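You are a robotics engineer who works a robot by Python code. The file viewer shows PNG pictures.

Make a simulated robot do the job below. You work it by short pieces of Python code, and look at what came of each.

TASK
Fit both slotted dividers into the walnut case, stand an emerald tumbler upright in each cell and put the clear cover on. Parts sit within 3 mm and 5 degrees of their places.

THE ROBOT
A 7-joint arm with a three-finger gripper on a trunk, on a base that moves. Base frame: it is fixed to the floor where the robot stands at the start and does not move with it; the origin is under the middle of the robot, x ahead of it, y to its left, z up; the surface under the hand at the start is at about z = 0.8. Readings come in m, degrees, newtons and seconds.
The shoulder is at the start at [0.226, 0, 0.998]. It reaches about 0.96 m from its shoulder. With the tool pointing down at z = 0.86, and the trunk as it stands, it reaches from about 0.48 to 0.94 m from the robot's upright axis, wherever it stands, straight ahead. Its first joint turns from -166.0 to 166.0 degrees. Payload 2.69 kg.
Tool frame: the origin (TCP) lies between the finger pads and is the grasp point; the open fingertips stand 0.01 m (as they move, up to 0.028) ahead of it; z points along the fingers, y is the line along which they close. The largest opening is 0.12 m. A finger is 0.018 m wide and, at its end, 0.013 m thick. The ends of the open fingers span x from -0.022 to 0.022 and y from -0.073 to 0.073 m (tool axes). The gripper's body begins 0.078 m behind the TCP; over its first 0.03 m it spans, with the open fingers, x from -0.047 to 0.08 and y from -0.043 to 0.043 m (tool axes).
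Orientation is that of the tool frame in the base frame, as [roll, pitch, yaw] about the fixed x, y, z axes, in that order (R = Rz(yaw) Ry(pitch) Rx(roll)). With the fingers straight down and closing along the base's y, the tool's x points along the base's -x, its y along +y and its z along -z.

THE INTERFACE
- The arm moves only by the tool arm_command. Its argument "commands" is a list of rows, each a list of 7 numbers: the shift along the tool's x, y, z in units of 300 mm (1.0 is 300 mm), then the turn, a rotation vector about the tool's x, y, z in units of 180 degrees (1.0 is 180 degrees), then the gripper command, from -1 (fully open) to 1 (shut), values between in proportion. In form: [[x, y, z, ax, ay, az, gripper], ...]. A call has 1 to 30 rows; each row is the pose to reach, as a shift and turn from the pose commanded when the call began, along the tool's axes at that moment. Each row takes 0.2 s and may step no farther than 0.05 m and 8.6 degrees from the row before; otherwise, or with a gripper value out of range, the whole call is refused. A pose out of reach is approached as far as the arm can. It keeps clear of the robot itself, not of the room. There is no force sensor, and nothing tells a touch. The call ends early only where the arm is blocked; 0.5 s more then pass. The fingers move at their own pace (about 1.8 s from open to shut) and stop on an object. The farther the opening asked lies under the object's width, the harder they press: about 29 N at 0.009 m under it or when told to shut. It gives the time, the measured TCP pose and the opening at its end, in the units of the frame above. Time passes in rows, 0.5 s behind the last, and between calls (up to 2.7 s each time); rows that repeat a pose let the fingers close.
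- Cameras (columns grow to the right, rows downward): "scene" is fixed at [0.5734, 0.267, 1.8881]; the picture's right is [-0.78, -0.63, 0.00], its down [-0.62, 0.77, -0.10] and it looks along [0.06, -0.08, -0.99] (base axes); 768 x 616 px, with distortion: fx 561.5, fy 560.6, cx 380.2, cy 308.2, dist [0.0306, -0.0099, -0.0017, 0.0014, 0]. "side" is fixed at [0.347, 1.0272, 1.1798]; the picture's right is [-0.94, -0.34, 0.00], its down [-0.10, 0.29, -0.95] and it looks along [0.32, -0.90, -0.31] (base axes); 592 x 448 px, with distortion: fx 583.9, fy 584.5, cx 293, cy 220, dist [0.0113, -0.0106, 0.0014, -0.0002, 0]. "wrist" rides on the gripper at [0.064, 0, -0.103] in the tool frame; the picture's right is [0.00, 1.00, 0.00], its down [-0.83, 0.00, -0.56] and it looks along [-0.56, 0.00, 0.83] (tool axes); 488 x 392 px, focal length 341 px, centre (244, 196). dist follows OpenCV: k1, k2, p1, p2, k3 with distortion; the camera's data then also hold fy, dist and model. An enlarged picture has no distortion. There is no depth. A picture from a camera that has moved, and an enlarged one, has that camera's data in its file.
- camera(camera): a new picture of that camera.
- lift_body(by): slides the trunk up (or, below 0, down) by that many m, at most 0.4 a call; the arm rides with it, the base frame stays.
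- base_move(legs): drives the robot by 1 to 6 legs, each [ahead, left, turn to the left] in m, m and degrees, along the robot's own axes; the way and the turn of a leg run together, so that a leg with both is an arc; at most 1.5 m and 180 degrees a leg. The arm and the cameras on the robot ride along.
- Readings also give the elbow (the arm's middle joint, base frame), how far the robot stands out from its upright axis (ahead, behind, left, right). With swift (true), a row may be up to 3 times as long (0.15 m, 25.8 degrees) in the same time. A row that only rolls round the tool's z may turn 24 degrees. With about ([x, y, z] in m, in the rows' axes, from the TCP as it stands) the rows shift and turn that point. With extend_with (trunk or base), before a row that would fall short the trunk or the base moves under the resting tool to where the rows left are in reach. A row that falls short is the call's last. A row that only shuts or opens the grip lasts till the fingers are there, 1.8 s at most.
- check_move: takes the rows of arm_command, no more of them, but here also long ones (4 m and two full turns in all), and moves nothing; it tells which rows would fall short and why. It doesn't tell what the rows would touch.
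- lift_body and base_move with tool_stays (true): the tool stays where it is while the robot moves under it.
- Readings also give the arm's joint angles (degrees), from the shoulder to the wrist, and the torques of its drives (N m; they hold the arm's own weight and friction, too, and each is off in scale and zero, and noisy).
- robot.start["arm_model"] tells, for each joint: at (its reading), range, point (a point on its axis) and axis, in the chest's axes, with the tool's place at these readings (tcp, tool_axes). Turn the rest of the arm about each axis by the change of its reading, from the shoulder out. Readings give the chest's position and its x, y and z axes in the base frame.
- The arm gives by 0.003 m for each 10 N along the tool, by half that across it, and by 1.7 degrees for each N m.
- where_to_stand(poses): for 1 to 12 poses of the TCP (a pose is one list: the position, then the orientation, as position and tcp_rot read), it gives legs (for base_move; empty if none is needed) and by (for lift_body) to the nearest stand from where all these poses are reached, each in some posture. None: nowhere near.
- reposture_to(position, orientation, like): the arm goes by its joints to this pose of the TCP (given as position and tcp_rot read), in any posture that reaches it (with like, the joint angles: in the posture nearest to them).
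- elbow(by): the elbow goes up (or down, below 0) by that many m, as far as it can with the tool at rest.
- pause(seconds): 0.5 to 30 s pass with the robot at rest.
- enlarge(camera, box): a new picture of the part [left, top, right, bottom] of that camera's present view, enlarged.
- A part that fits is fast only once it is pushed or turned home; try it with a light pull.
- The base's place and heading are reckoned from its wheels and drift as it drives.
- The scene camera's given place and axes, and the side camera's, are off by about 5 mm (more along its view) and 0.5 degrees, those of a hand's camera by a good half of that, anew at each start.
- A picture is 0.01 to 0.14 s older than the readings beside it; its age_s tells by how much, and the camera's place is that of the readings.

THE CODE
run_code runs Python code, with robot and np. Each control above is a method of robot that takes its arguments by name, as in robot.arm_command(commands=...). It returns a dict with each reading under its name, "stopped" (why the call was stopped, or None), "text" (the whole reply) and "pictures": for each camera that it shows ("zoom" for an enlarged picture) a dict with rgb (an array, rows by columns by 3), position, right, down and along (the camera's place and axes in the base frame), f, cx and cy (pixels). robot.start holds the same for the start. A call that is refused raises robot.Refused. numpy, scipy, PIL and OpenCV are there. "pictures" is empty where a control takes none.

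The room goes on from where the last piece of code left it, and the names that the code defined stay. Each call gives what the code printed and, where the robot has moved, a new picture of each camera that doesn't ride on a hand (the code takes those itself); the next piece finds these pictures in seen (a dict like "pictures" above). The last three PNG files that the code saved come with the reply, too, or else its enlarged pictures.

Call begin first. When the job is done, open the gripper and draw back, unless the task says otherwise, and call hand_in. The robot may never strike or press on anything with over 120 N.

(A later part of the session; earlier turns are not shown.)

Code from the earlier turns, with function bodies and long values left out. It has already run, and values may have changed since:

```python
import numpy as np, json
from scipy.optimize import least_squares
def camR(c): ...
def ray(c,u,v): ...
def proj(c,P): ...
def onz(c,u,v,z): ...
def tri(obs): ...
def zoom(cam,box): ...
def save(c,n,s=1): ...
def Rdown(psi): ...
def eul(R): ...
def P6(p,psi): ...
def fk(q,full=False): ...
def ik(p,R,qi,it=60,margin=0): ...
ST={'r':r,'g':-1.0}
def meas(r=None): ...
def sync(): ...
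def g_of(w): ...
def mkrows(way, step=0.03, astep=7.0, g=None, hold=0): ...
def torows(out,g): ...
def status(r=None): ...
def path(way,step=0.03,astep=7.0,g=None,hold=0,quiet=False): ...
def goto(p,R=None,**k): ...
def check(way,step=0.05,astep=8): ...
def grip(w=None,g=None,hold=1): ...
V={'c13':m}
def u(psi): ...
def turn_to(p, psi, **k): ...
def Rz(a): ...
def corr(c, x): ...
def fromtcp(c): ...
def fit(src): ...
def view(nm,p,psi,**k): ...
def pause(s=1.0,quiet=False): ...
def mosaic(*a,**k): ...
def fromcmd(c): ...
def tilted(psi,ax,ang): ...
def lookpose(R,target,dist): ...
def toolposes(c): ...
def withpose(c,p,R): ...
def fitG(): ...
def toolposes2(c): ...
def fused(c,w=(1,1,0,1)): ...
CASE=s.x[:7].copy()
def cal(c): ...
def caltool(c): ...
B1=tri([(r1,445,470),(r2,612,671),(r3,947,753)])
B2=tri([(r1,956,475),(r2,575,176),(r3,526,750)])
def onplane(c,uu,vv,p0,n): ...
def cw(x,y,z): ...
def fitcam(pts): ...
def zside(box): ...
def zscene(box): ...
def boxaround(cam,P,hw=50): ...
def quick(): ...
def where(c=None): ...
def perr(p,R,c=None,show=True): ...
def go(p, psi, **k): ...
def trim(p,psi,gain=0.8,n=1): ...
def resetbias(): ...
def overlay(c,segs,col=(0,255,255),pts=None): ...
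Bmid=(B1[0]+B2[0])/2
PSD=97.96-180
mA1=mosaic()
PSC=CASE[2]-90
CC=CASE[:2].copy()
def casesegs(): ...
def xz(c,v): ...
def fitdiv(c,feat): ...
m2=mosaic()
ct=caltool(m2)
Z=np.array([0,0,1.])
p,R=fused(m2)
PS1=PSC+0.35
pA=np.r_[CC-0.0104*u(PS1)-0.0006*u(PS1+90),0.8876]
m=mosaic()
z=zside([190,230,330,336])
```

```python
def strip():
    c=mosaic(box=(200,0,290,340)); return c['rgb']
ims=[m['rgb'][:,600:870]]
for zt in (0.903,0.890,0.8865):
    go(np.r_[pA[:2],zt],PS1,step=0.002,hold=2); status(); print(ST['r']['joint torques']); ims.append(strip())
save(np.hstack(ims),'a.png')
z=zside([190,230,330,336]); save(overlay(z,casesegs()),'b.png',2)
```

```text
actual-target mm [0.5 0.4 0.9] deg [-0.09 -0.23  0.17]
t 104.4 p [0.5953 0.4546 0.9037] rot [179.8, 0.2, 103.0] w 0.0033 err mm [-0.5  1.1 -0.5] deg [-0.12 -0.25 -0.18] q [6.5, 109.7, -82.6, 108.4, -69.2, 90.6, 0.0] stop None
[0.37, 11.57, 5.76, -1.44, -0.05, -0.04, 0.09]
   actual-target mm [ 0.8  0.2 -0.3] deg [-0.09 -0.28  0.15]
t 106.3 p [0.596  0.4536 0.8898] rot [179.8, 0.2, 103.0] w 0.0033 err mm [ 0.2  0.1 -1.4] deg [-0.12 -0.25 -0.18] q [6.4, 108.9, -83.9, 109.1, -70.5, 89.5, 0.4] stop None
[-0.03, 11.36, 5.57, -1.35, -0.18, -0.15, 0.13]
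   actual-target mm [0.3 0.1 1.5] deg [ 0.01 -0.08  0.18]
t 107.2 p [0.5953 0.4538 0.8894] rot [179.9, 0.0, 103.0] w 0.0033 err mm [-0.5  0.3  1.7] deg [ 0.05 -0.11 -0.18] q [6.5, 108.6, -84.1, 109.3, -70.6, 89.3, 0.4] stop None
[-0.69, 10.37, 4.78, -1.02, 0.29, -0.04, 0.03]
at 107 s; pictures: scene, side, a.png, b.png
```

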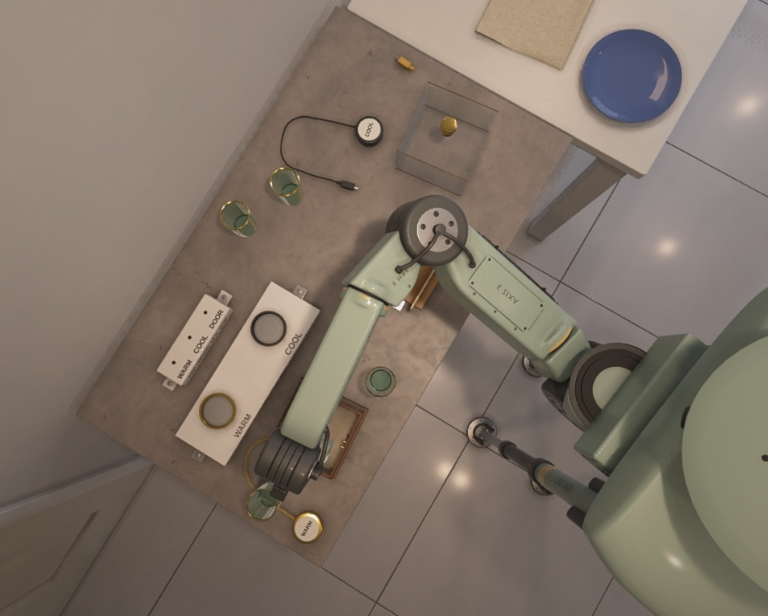

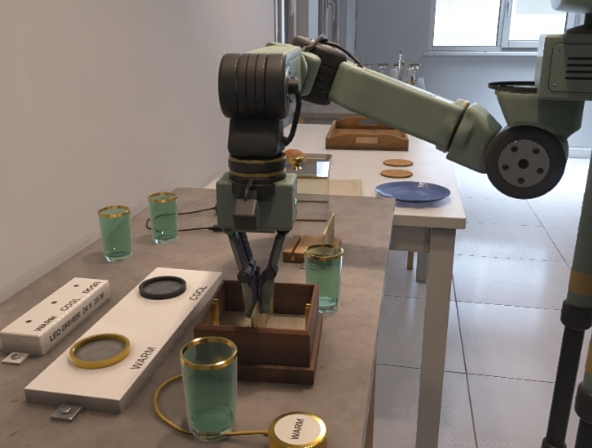

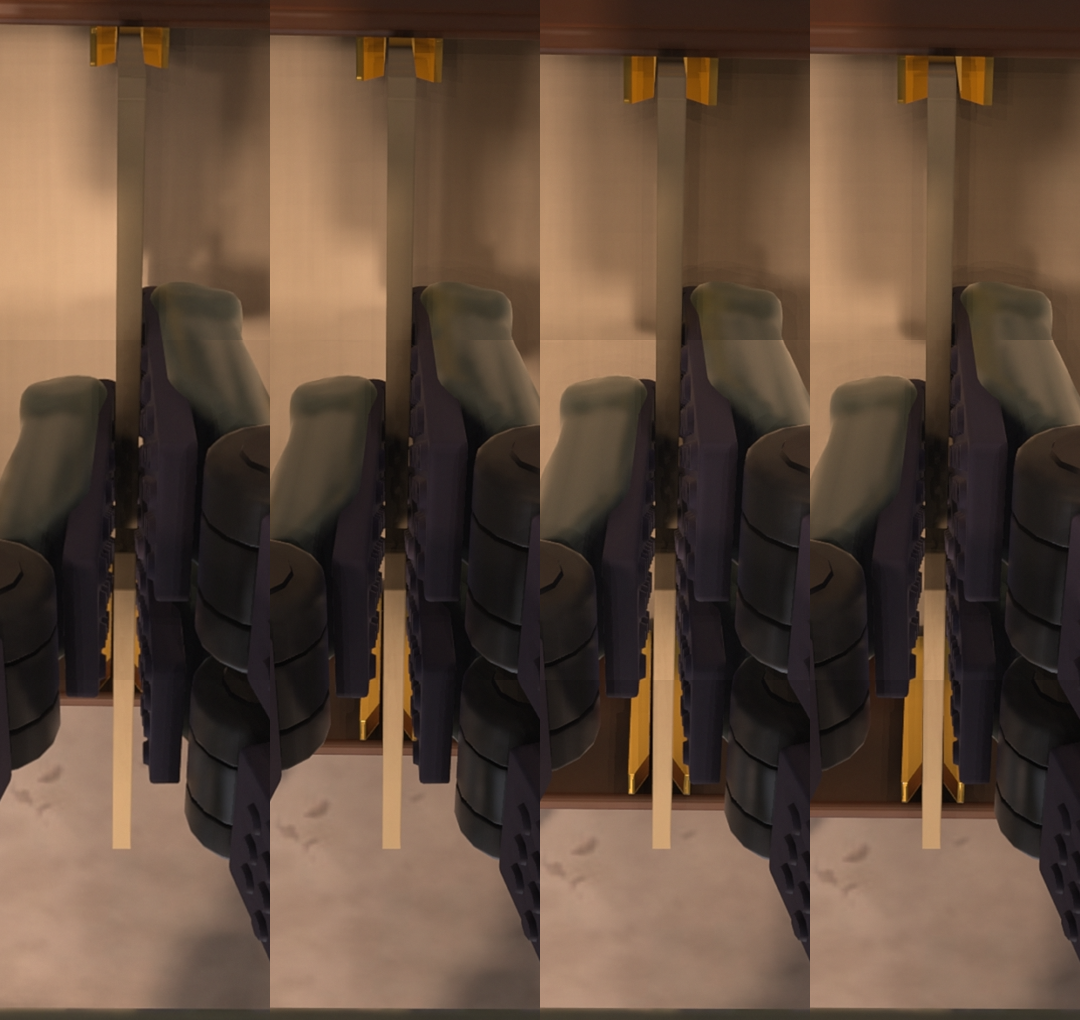

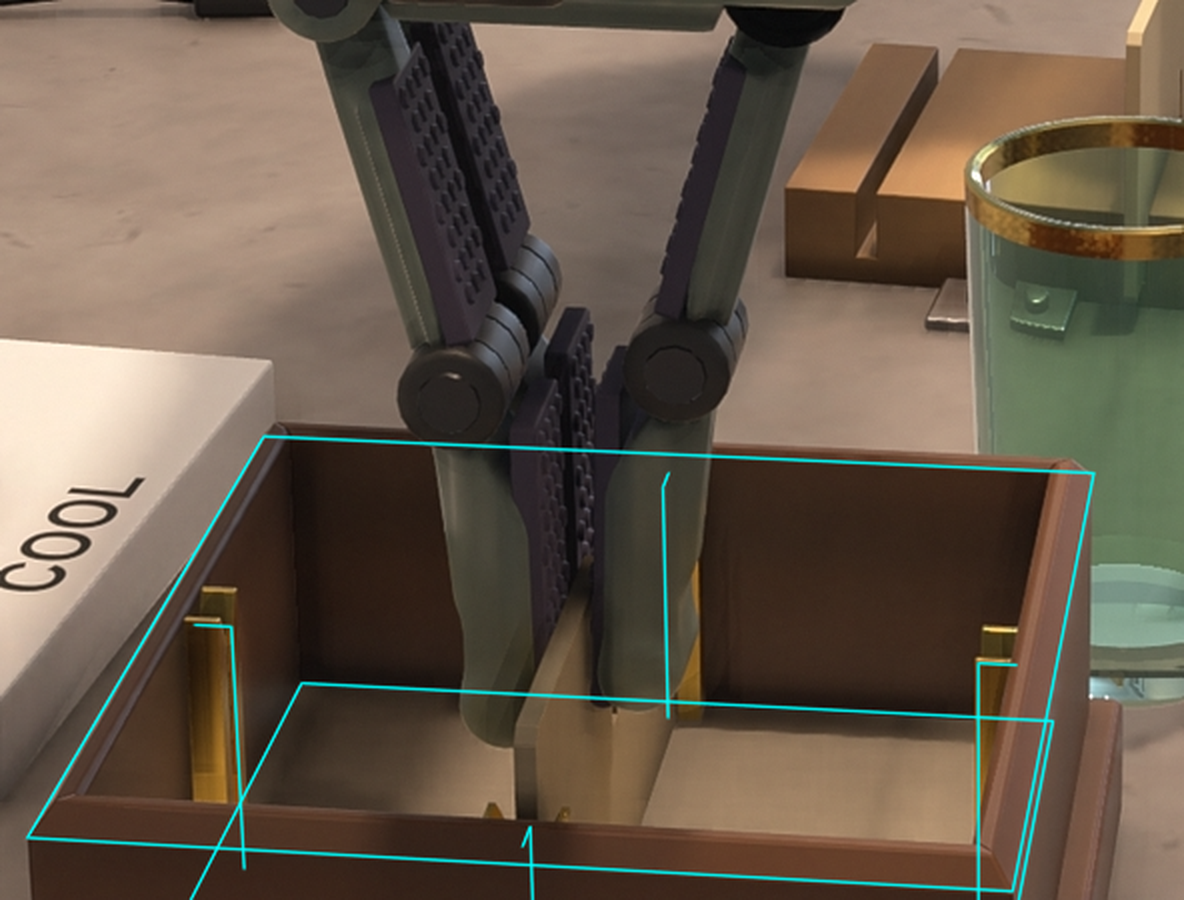

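```python
go(np.r_[pA[:2],0.8875],PS1,step=0.002)
grip(0.025,hold=2)
go(np.r_[pA[:2],0.93],PS1,step=0.008)
turn_to(np.r_[CC-0.045*u(12.5),0.96],12.5)
grip(0.07)
m=mosaic(); V['e1']=m
def divsegs(ax):
    L=0.0585; zt=CASE[6]+0.056; S=[]
    for t in (-0.0015,0.0015):
        P=[(-L,t,CASE[6]),(-L,t,zt),(L,t,zt),(L,t,CASE[6]),(-L,t,CASE[6])]
        S.append([cw(*( (a,b,z) if ax=='x' else (b,a,z))) for a,b,z in P])
    return S
save(overlay(cal(m),casesegs()[:2]+divsegs('y')),'a.png')
z=zside([190,260,330,366]); save(overlay(z,divsegs('y')),'b.png',2)
```

```text
actual-target mm [0.3 0.2 0.8] deg [0.02 0.01 0.15]
t 109.0 p [0.5953 0.453  0.8872] rot [-180.0, 0.1, 103.0] w 0.025 err mm [-0.5 -0.5 -1.5] deg [-0.07 -0.03 -0.18] q [6.5, 108.6, -84.2, 109.2, -70.5, 89.3, 0.4] stop None
   actual-target mm [ 0.8  0.4 -1. ] deg [-0.11 -0.03  0.13]
t 113.9 p [0.5546 0.4346 0.9604] rot [-179.8, -0.1, -167.5] w 0.025 err mm [0.5 0.9 0.4] deg [-0.22  0.05  0.  ] q [5.5, 104.9, -69.5, 111.9, -67.9, 102.8, -81.2] stop None
t 115.1 p [0.5547 0.4347 0.9604] rot [-179.8, -0.1, -167.6] w 0.0702 err mm [0.6 1.  0.4] deg [-0.22  0.05 -0.1 ] q [5.5, 104.9, -69.5, 111.9, -67.9, 102.8, -81.1] stop None
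at 115 s; pictures: scene, side, a.png, b.png
```

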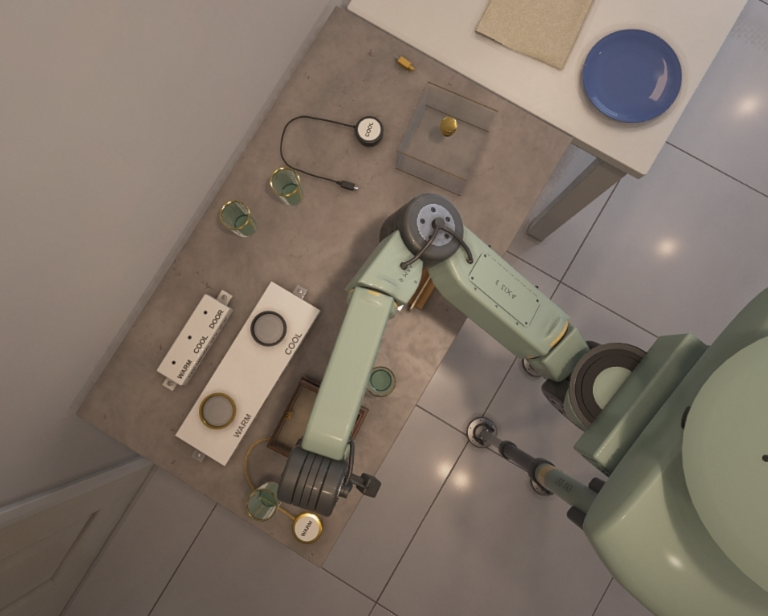

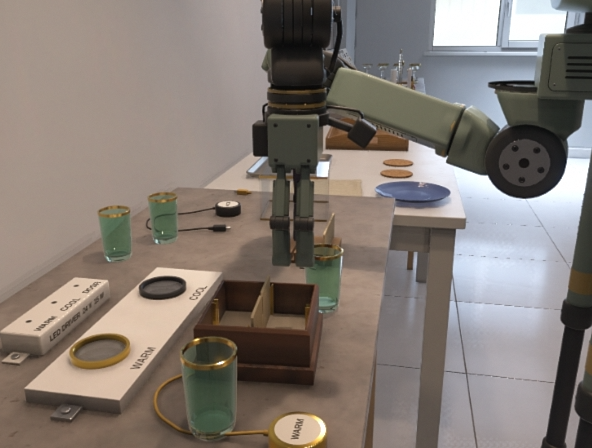

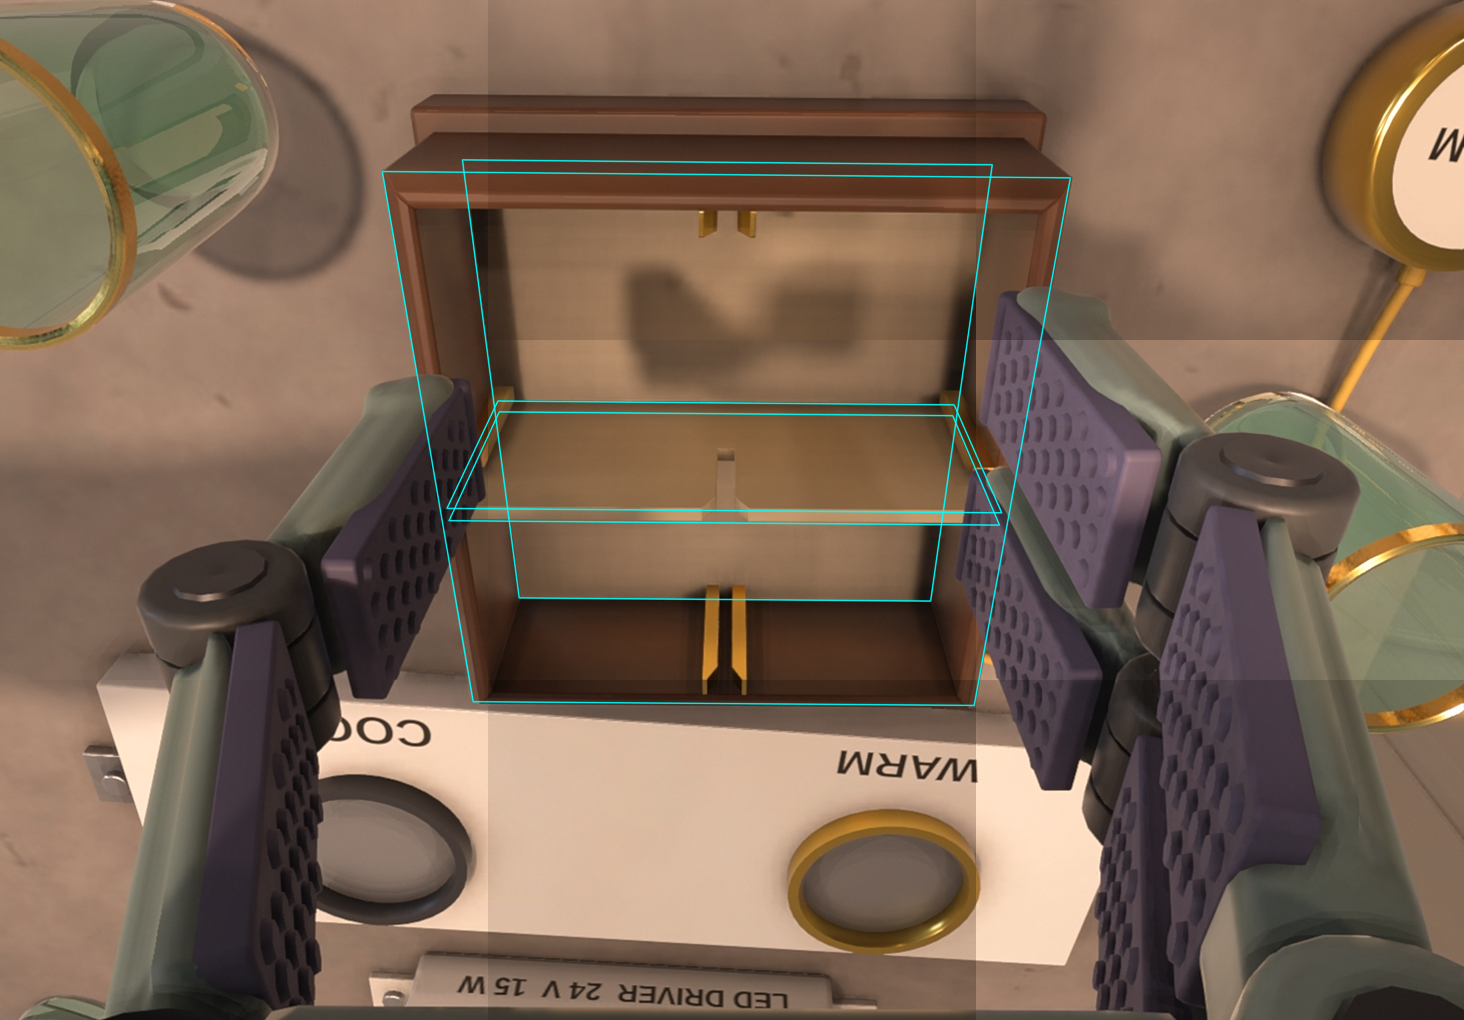

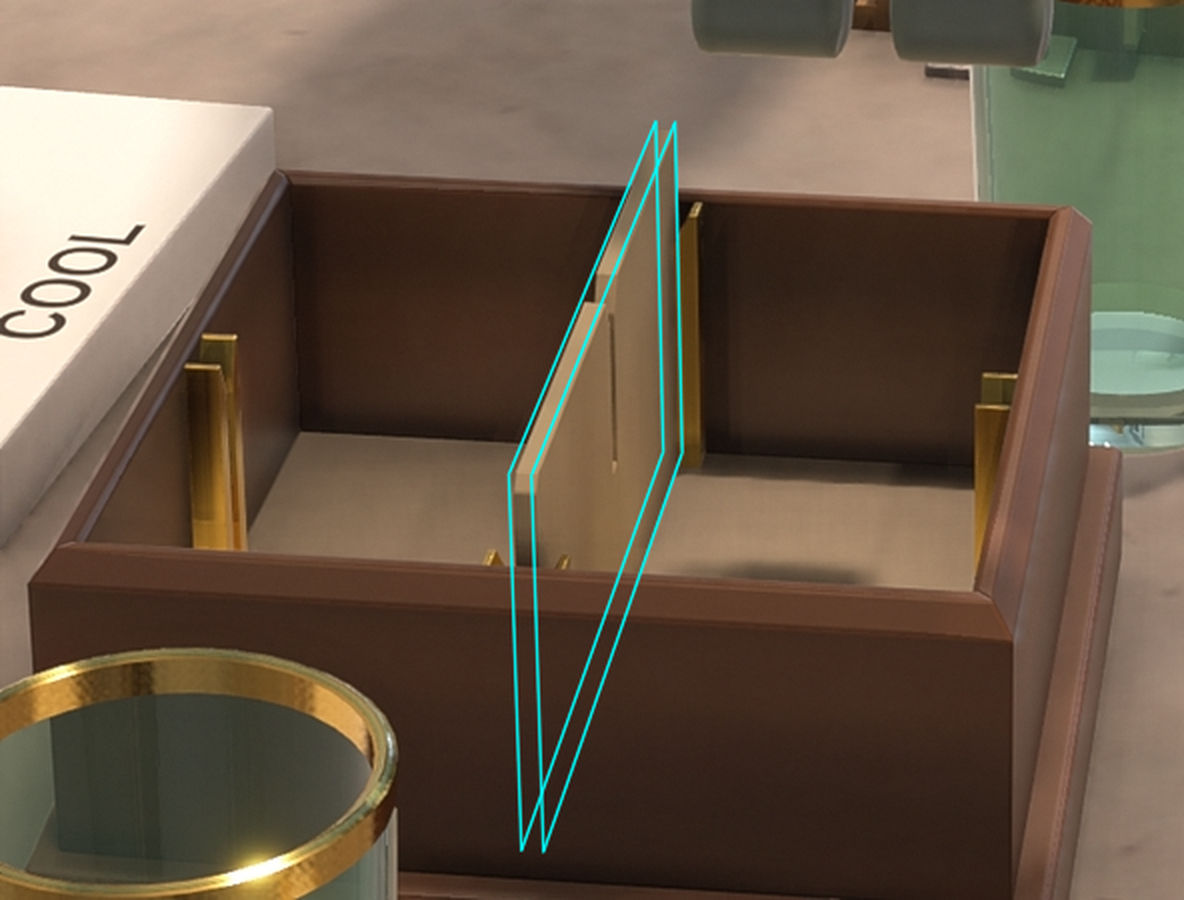

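```python
grip(0.025)
gB=np.r_[Bmid[:2]-0.028*u(PSD),0.861]
turn_to(np.r_[ST['p'][:2],0.99],12.5)
turn_to(np.r_[gB[:2],0.99],PSD)
resetbias()
go(np.r_[gB[:2],0.92],PSD); go(np.r_[gB[:2],0.90],PSD,step=0.005)
go(gB,PSD,step=0.005,hold=2)
mB0=mosaic(); perr(gB,PSD,mB0)
save(overlay(cal(mB0),[[B1[0],B2[0]]]),'a.png')
```

```text
t 116.3 p [0.5547 0.4347 0.9604] rot [-179.8, -0.1, -167.6] w 0.0244 err mm [0.6 1.  0.4] deg [-0.22  0.05 -0.1 ] q [5.5, 104.9, -69.5, 111.9, -67.9, 102.8, -81.1] stop None
t 117.1 p [0.5533 0.435  0.9885] rot [-179.8, -0.1, -167.5] w 0.0244 err mm [-0.8  1.3 -1.5] deg [-0.22  0.05  0.  ] q [4.9, 107.1, -67.0, 109.3, -65.3, 105.0, -81.6] stop None
t 120.4 p [0.6052 0.1362 0.9898] rot [180.0, -0.1, 97.9] w 0.0244 err mm [-1.3  1.5 -0.2] deg [ 0.1   0.01 -0.06] q [63.0, 106.7, -56.5, 128.1, -55.3, 103.7, -23.7] stop None
   actual-target mm [1.  0.4 1.5] deg [0.13 0.02 0.09]
   actual-target mm [-0.3 -0.1  0.3] deg [ 0.   -0.    0.11]
   actual-target mm [-0.9 -1.   0.5] deg [0.07 0.03 0.02]
   actual-target mm [-0.9 -1.   0.5] deg [0.07 0.03 0.02]
at 125 s; pictures: scene, side, a.png
```

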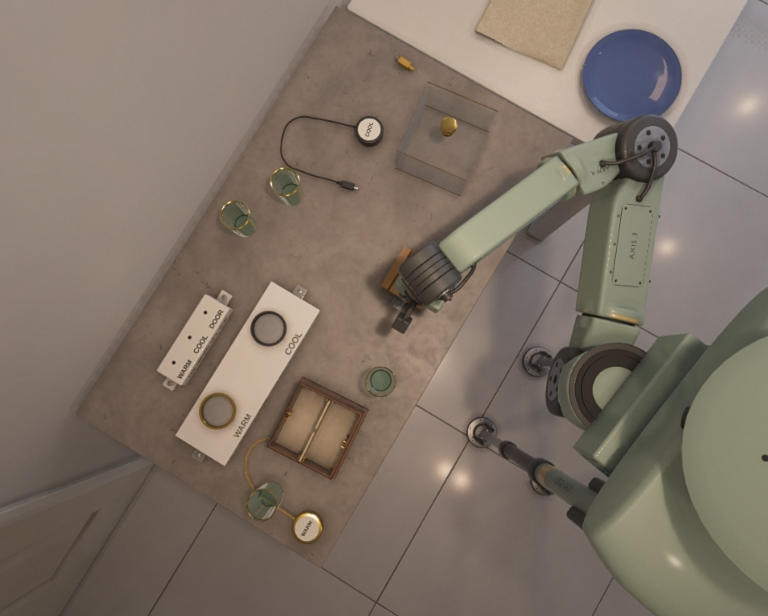

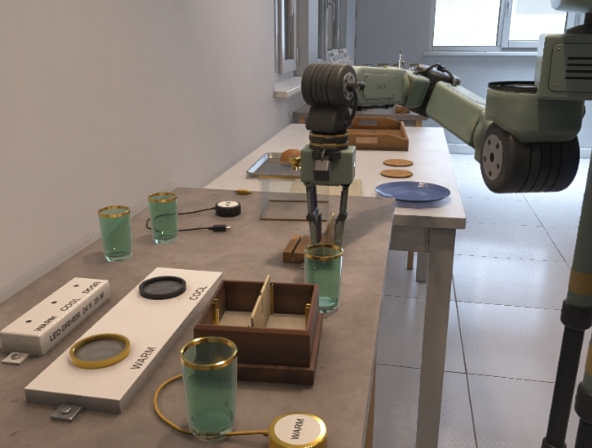

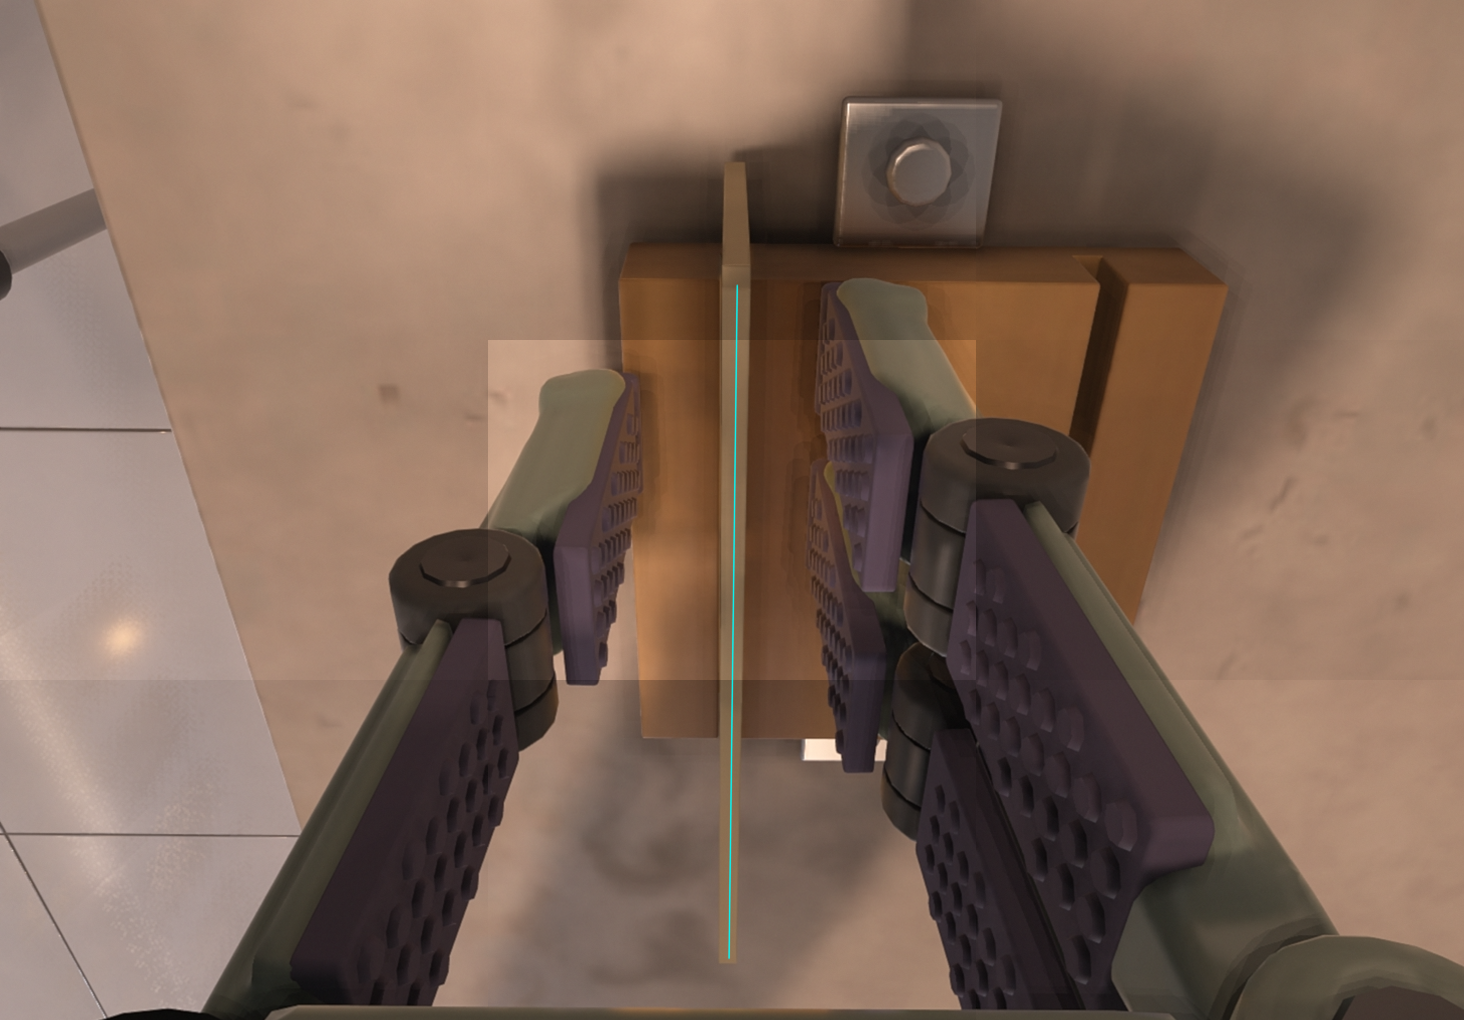

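```python
gB2=gB+np.r_[0.0008*u(PSD+90),0]; PSD2=PSD+0.1
go(gB2,PSD2,step=0.001,hold=2)
ims=[strip()]
grip(0.008); grip(g=1.0,hold=5); ims.append(strip()); print(ST['r']['joint torques'])
for dz in (0.003,0.007):
    go(gB2+[0,0,dz],PSD2,step=0.001,hold=1); ims.append(strip()); print(ST['r']['joint torques'],ST['r']['grip_width'])
save(np.hstack(ims),'a.png',1.3)
save(zside(boxaround('side',gB,50)),'c.png')
```

```text
actual-target mm [-1.2  0.1  0.8] deg [ 0.05  0.04 -0.02]
t 126.3 p [0.6066 0.1351 0.862 ] rot [180.0, 0.0, 98.0] w 0.0073 err mm [-0.7  0.3 -0.5] deg [ 0.   -0.   -0.15] q [64.2, 98.1, -73.6, 138.8, -72.2, 94.4, -21.8] stop None
t 128.1 p [0.6066 0.1351 0.862 ] rot [180.0, 0.0, 98.0] w 0.0033 err mm [-0.7  0.3 -0.5] deg [ 0.   -0.   -0.15] q [64.2, 98.1, -73.6, 138.8, -72.3, 94.4, -21.8] stop None
[-0.31, 8.81, 5.33, -1.11, -0.07, -0.01, 0.08]
   actual-target mm [-0.1  1.  -0.4] deg [ 0.05  0.03 -0.03]
[-0.14, 9.72, 5.33, -1.98, -0.15, -0.1, 0.11] 0.0033
   actual-target mm [-0.9  0.2 -0.5] deg [ 0.1  -0.02 -0.01]
[-0.05, 9.1, 4.82, -1.26, 0.01, 0.0, -0.01] 0.0033
at 130 s; pictures: scene, side, a.png, c.png
```

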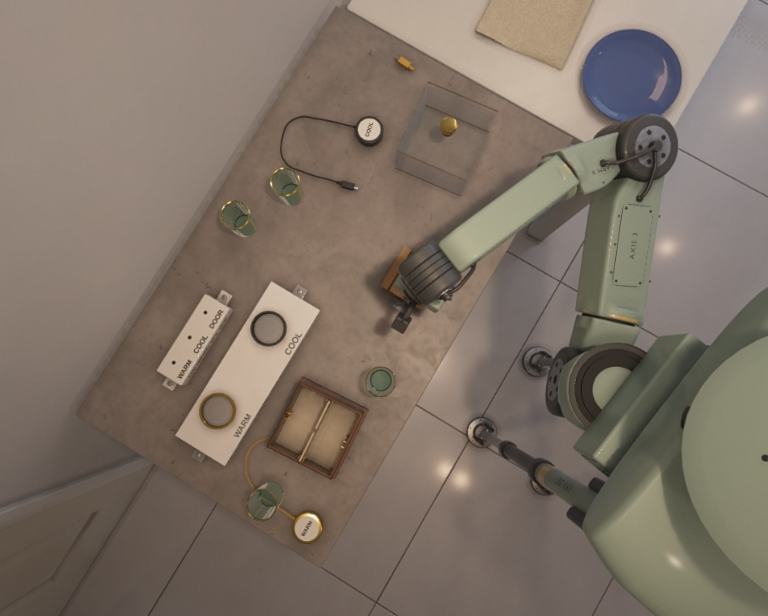

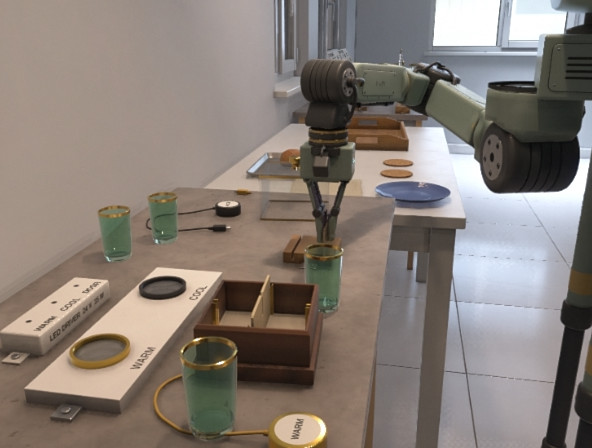

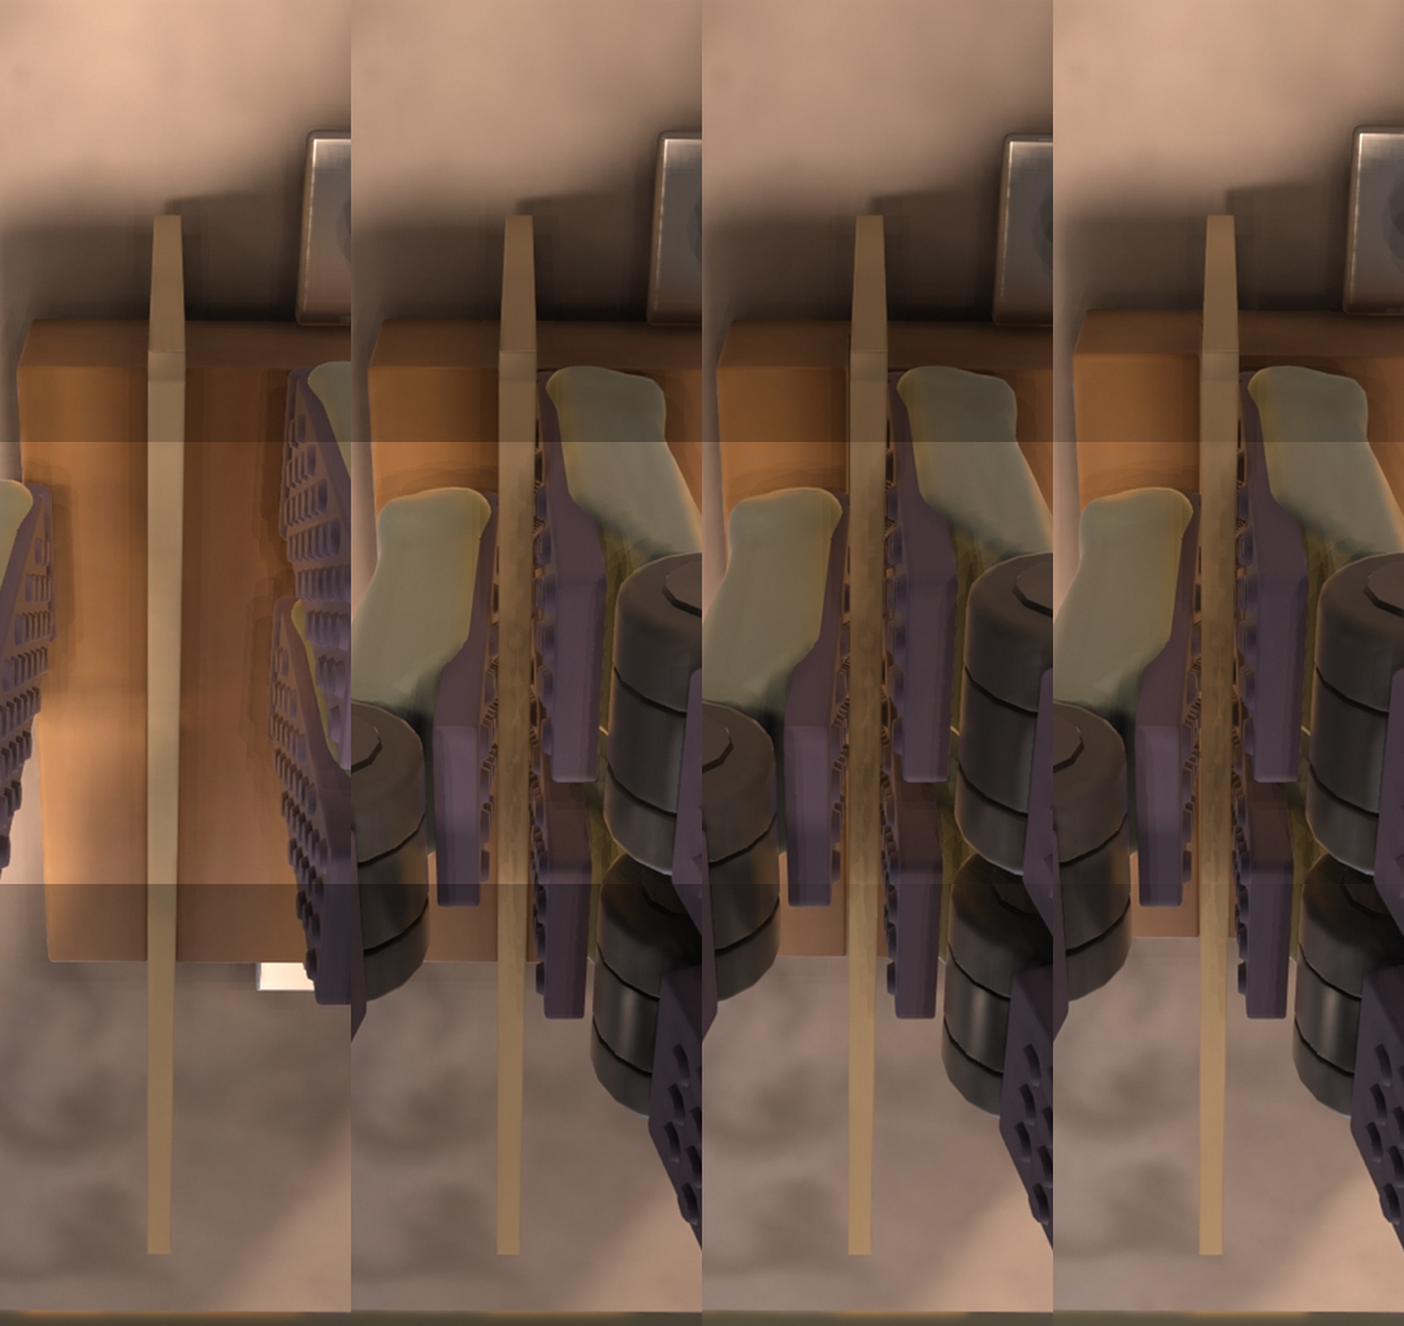

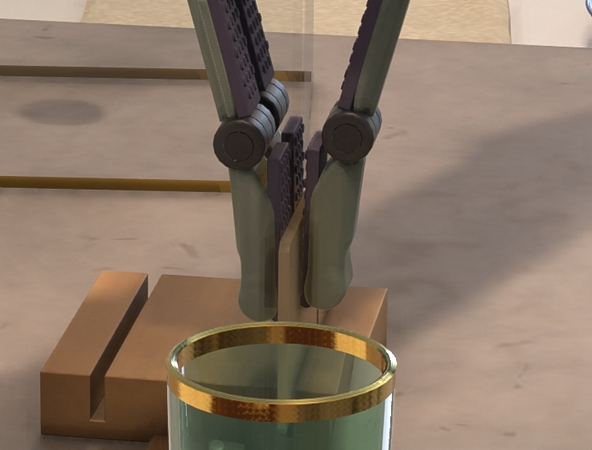

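```python
go(gB2+[0,0,0.022],PSD2,step=0.0015); ims=[strip()]
go(np.r_[gB2[:2],0.985],PSD2,step=0.012); ims.append(strip())
PSB=CASE[2]
pB=np.r_[CC-0.028*u(PSB),0.879]
turn_to(np.r_[pB[:2],0.9865],PSB,step=0.02,astep=5); ims.append(strip())
save(np.hstack(ims),'a.png',1.3)
m=mosaic(); save(overlay(cal(m),casesegs()),'b.png')
```

```text
actual-target mm [-0.3 -0.9 -0.4] deg [ 0.05  0.06 -0.02]
   actual-target mm [-2.1  1.   1.1] deg [ 0.05  0.   -0.02]
t 139.1 p [0.5704 0.4381 0.9841] rot [-180.0, 0.1, -167.5] w 0.0033 err mm [-0.3  0.7 -2.4] deg [ 0.02 -0.1   0.  ] q [4.9, 106.5, -67.8, 107.2, -67.0, 105.3, -84.0] stop None
at 139 s; pictures: scene, side, a.png, b.png
```

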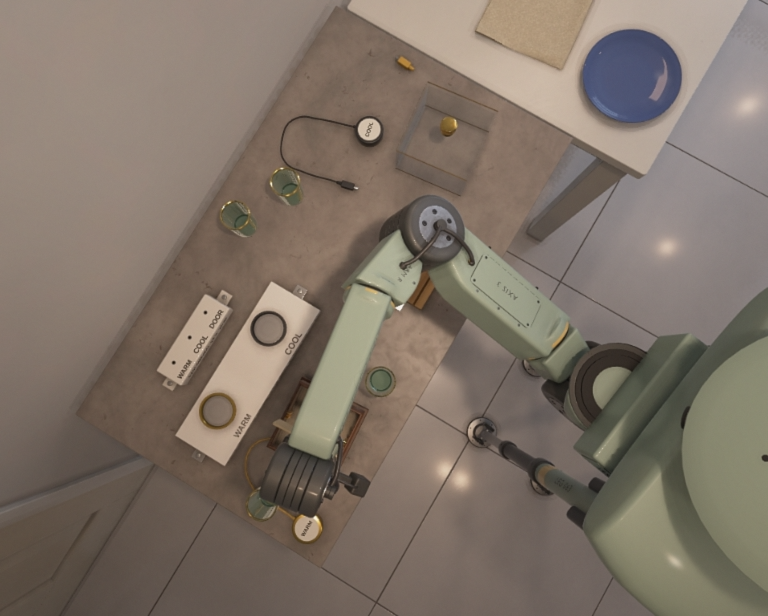

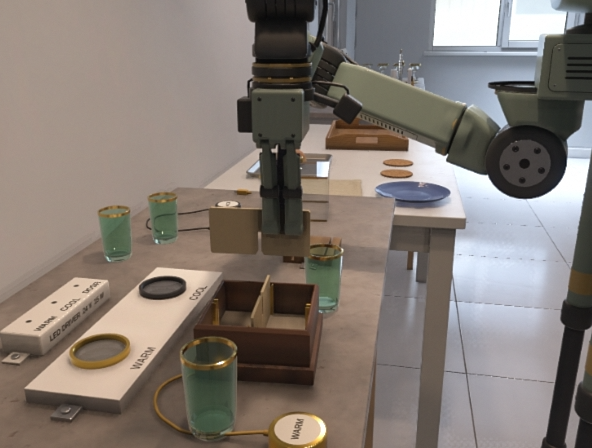

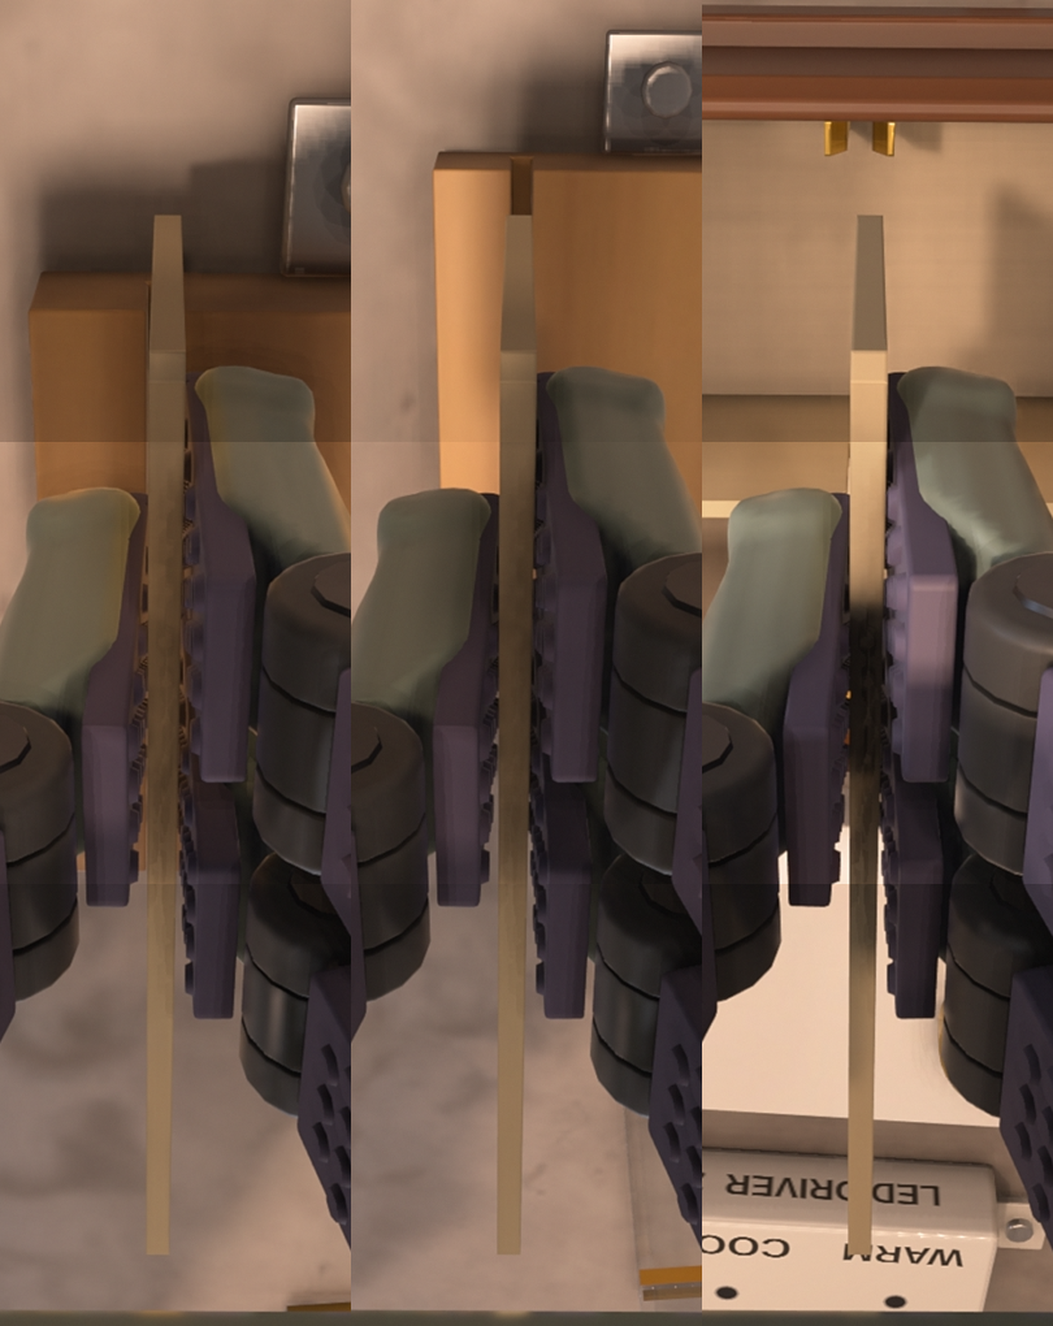

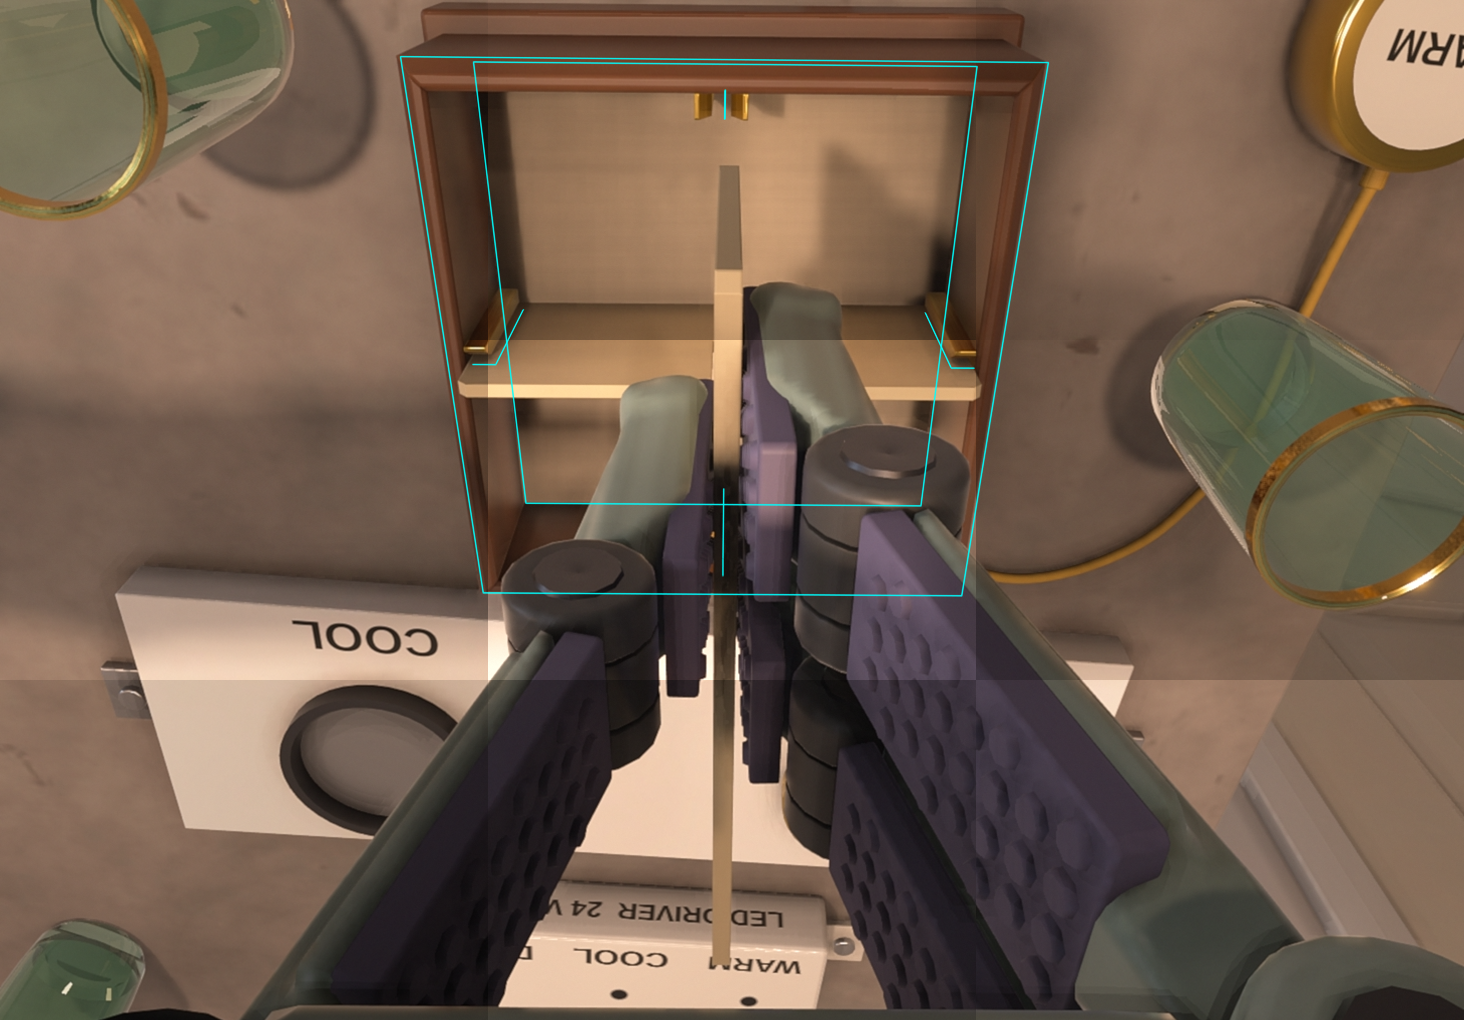

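```python
xb=fitdiv(m,[((0.0568,0),293),((0.0585,0.0018),269),((0.0585,0.054),166),((-0.0568,0),965)])
ct=caltool(m)
print(onplane(ct,729.5,166,np.array([0,0,xb[1]+0.054]),Z),onplane(ct,728.5,293,np.array([0,0,xb[1]]),Z),onplane(ct,721.5,965,np.array([0,0,xb[1]]),Z))
PSB=CASE[2]+0.25
pB=np.r_[CC+xb[0]*u(PSB)-0.0001*u(PSB+90),0.878+xb[1]]
print(pB)
go(np.r_[pB[:2],0.955],PSB,step=0.008)
go(np.r_[pB[:2],pB[2]+0.061],PSB,step=0.002,hold=2)
m=mosaic(); save(overlay(cal(m),casesegs()),'a.png')
z=zside([190,230,330,336]); save(z,'b.png',2)
```

```text
x,z mm [-27.5433  -0.1733] deg 0.14691771306059892 [-1.3666  1.4278 -0.117   0.0462  0.0256]
[0.0308 0.0002 0.0538] [ 0.0292  0.0001 -0.0002] [-0.0845 -0.0003 -0.0002]
[0.5712 0.4373 0.8778]
   actual-target mm [ 0.1  0.4 -0.2] deg [-0.07 -0.09  0.15]
   actual-target mm [ 0.4  0.7 -0.2] deg [-0.09 -0.08  0.15]
at 143 s; pictures: scene, side, a.png, b.png
```

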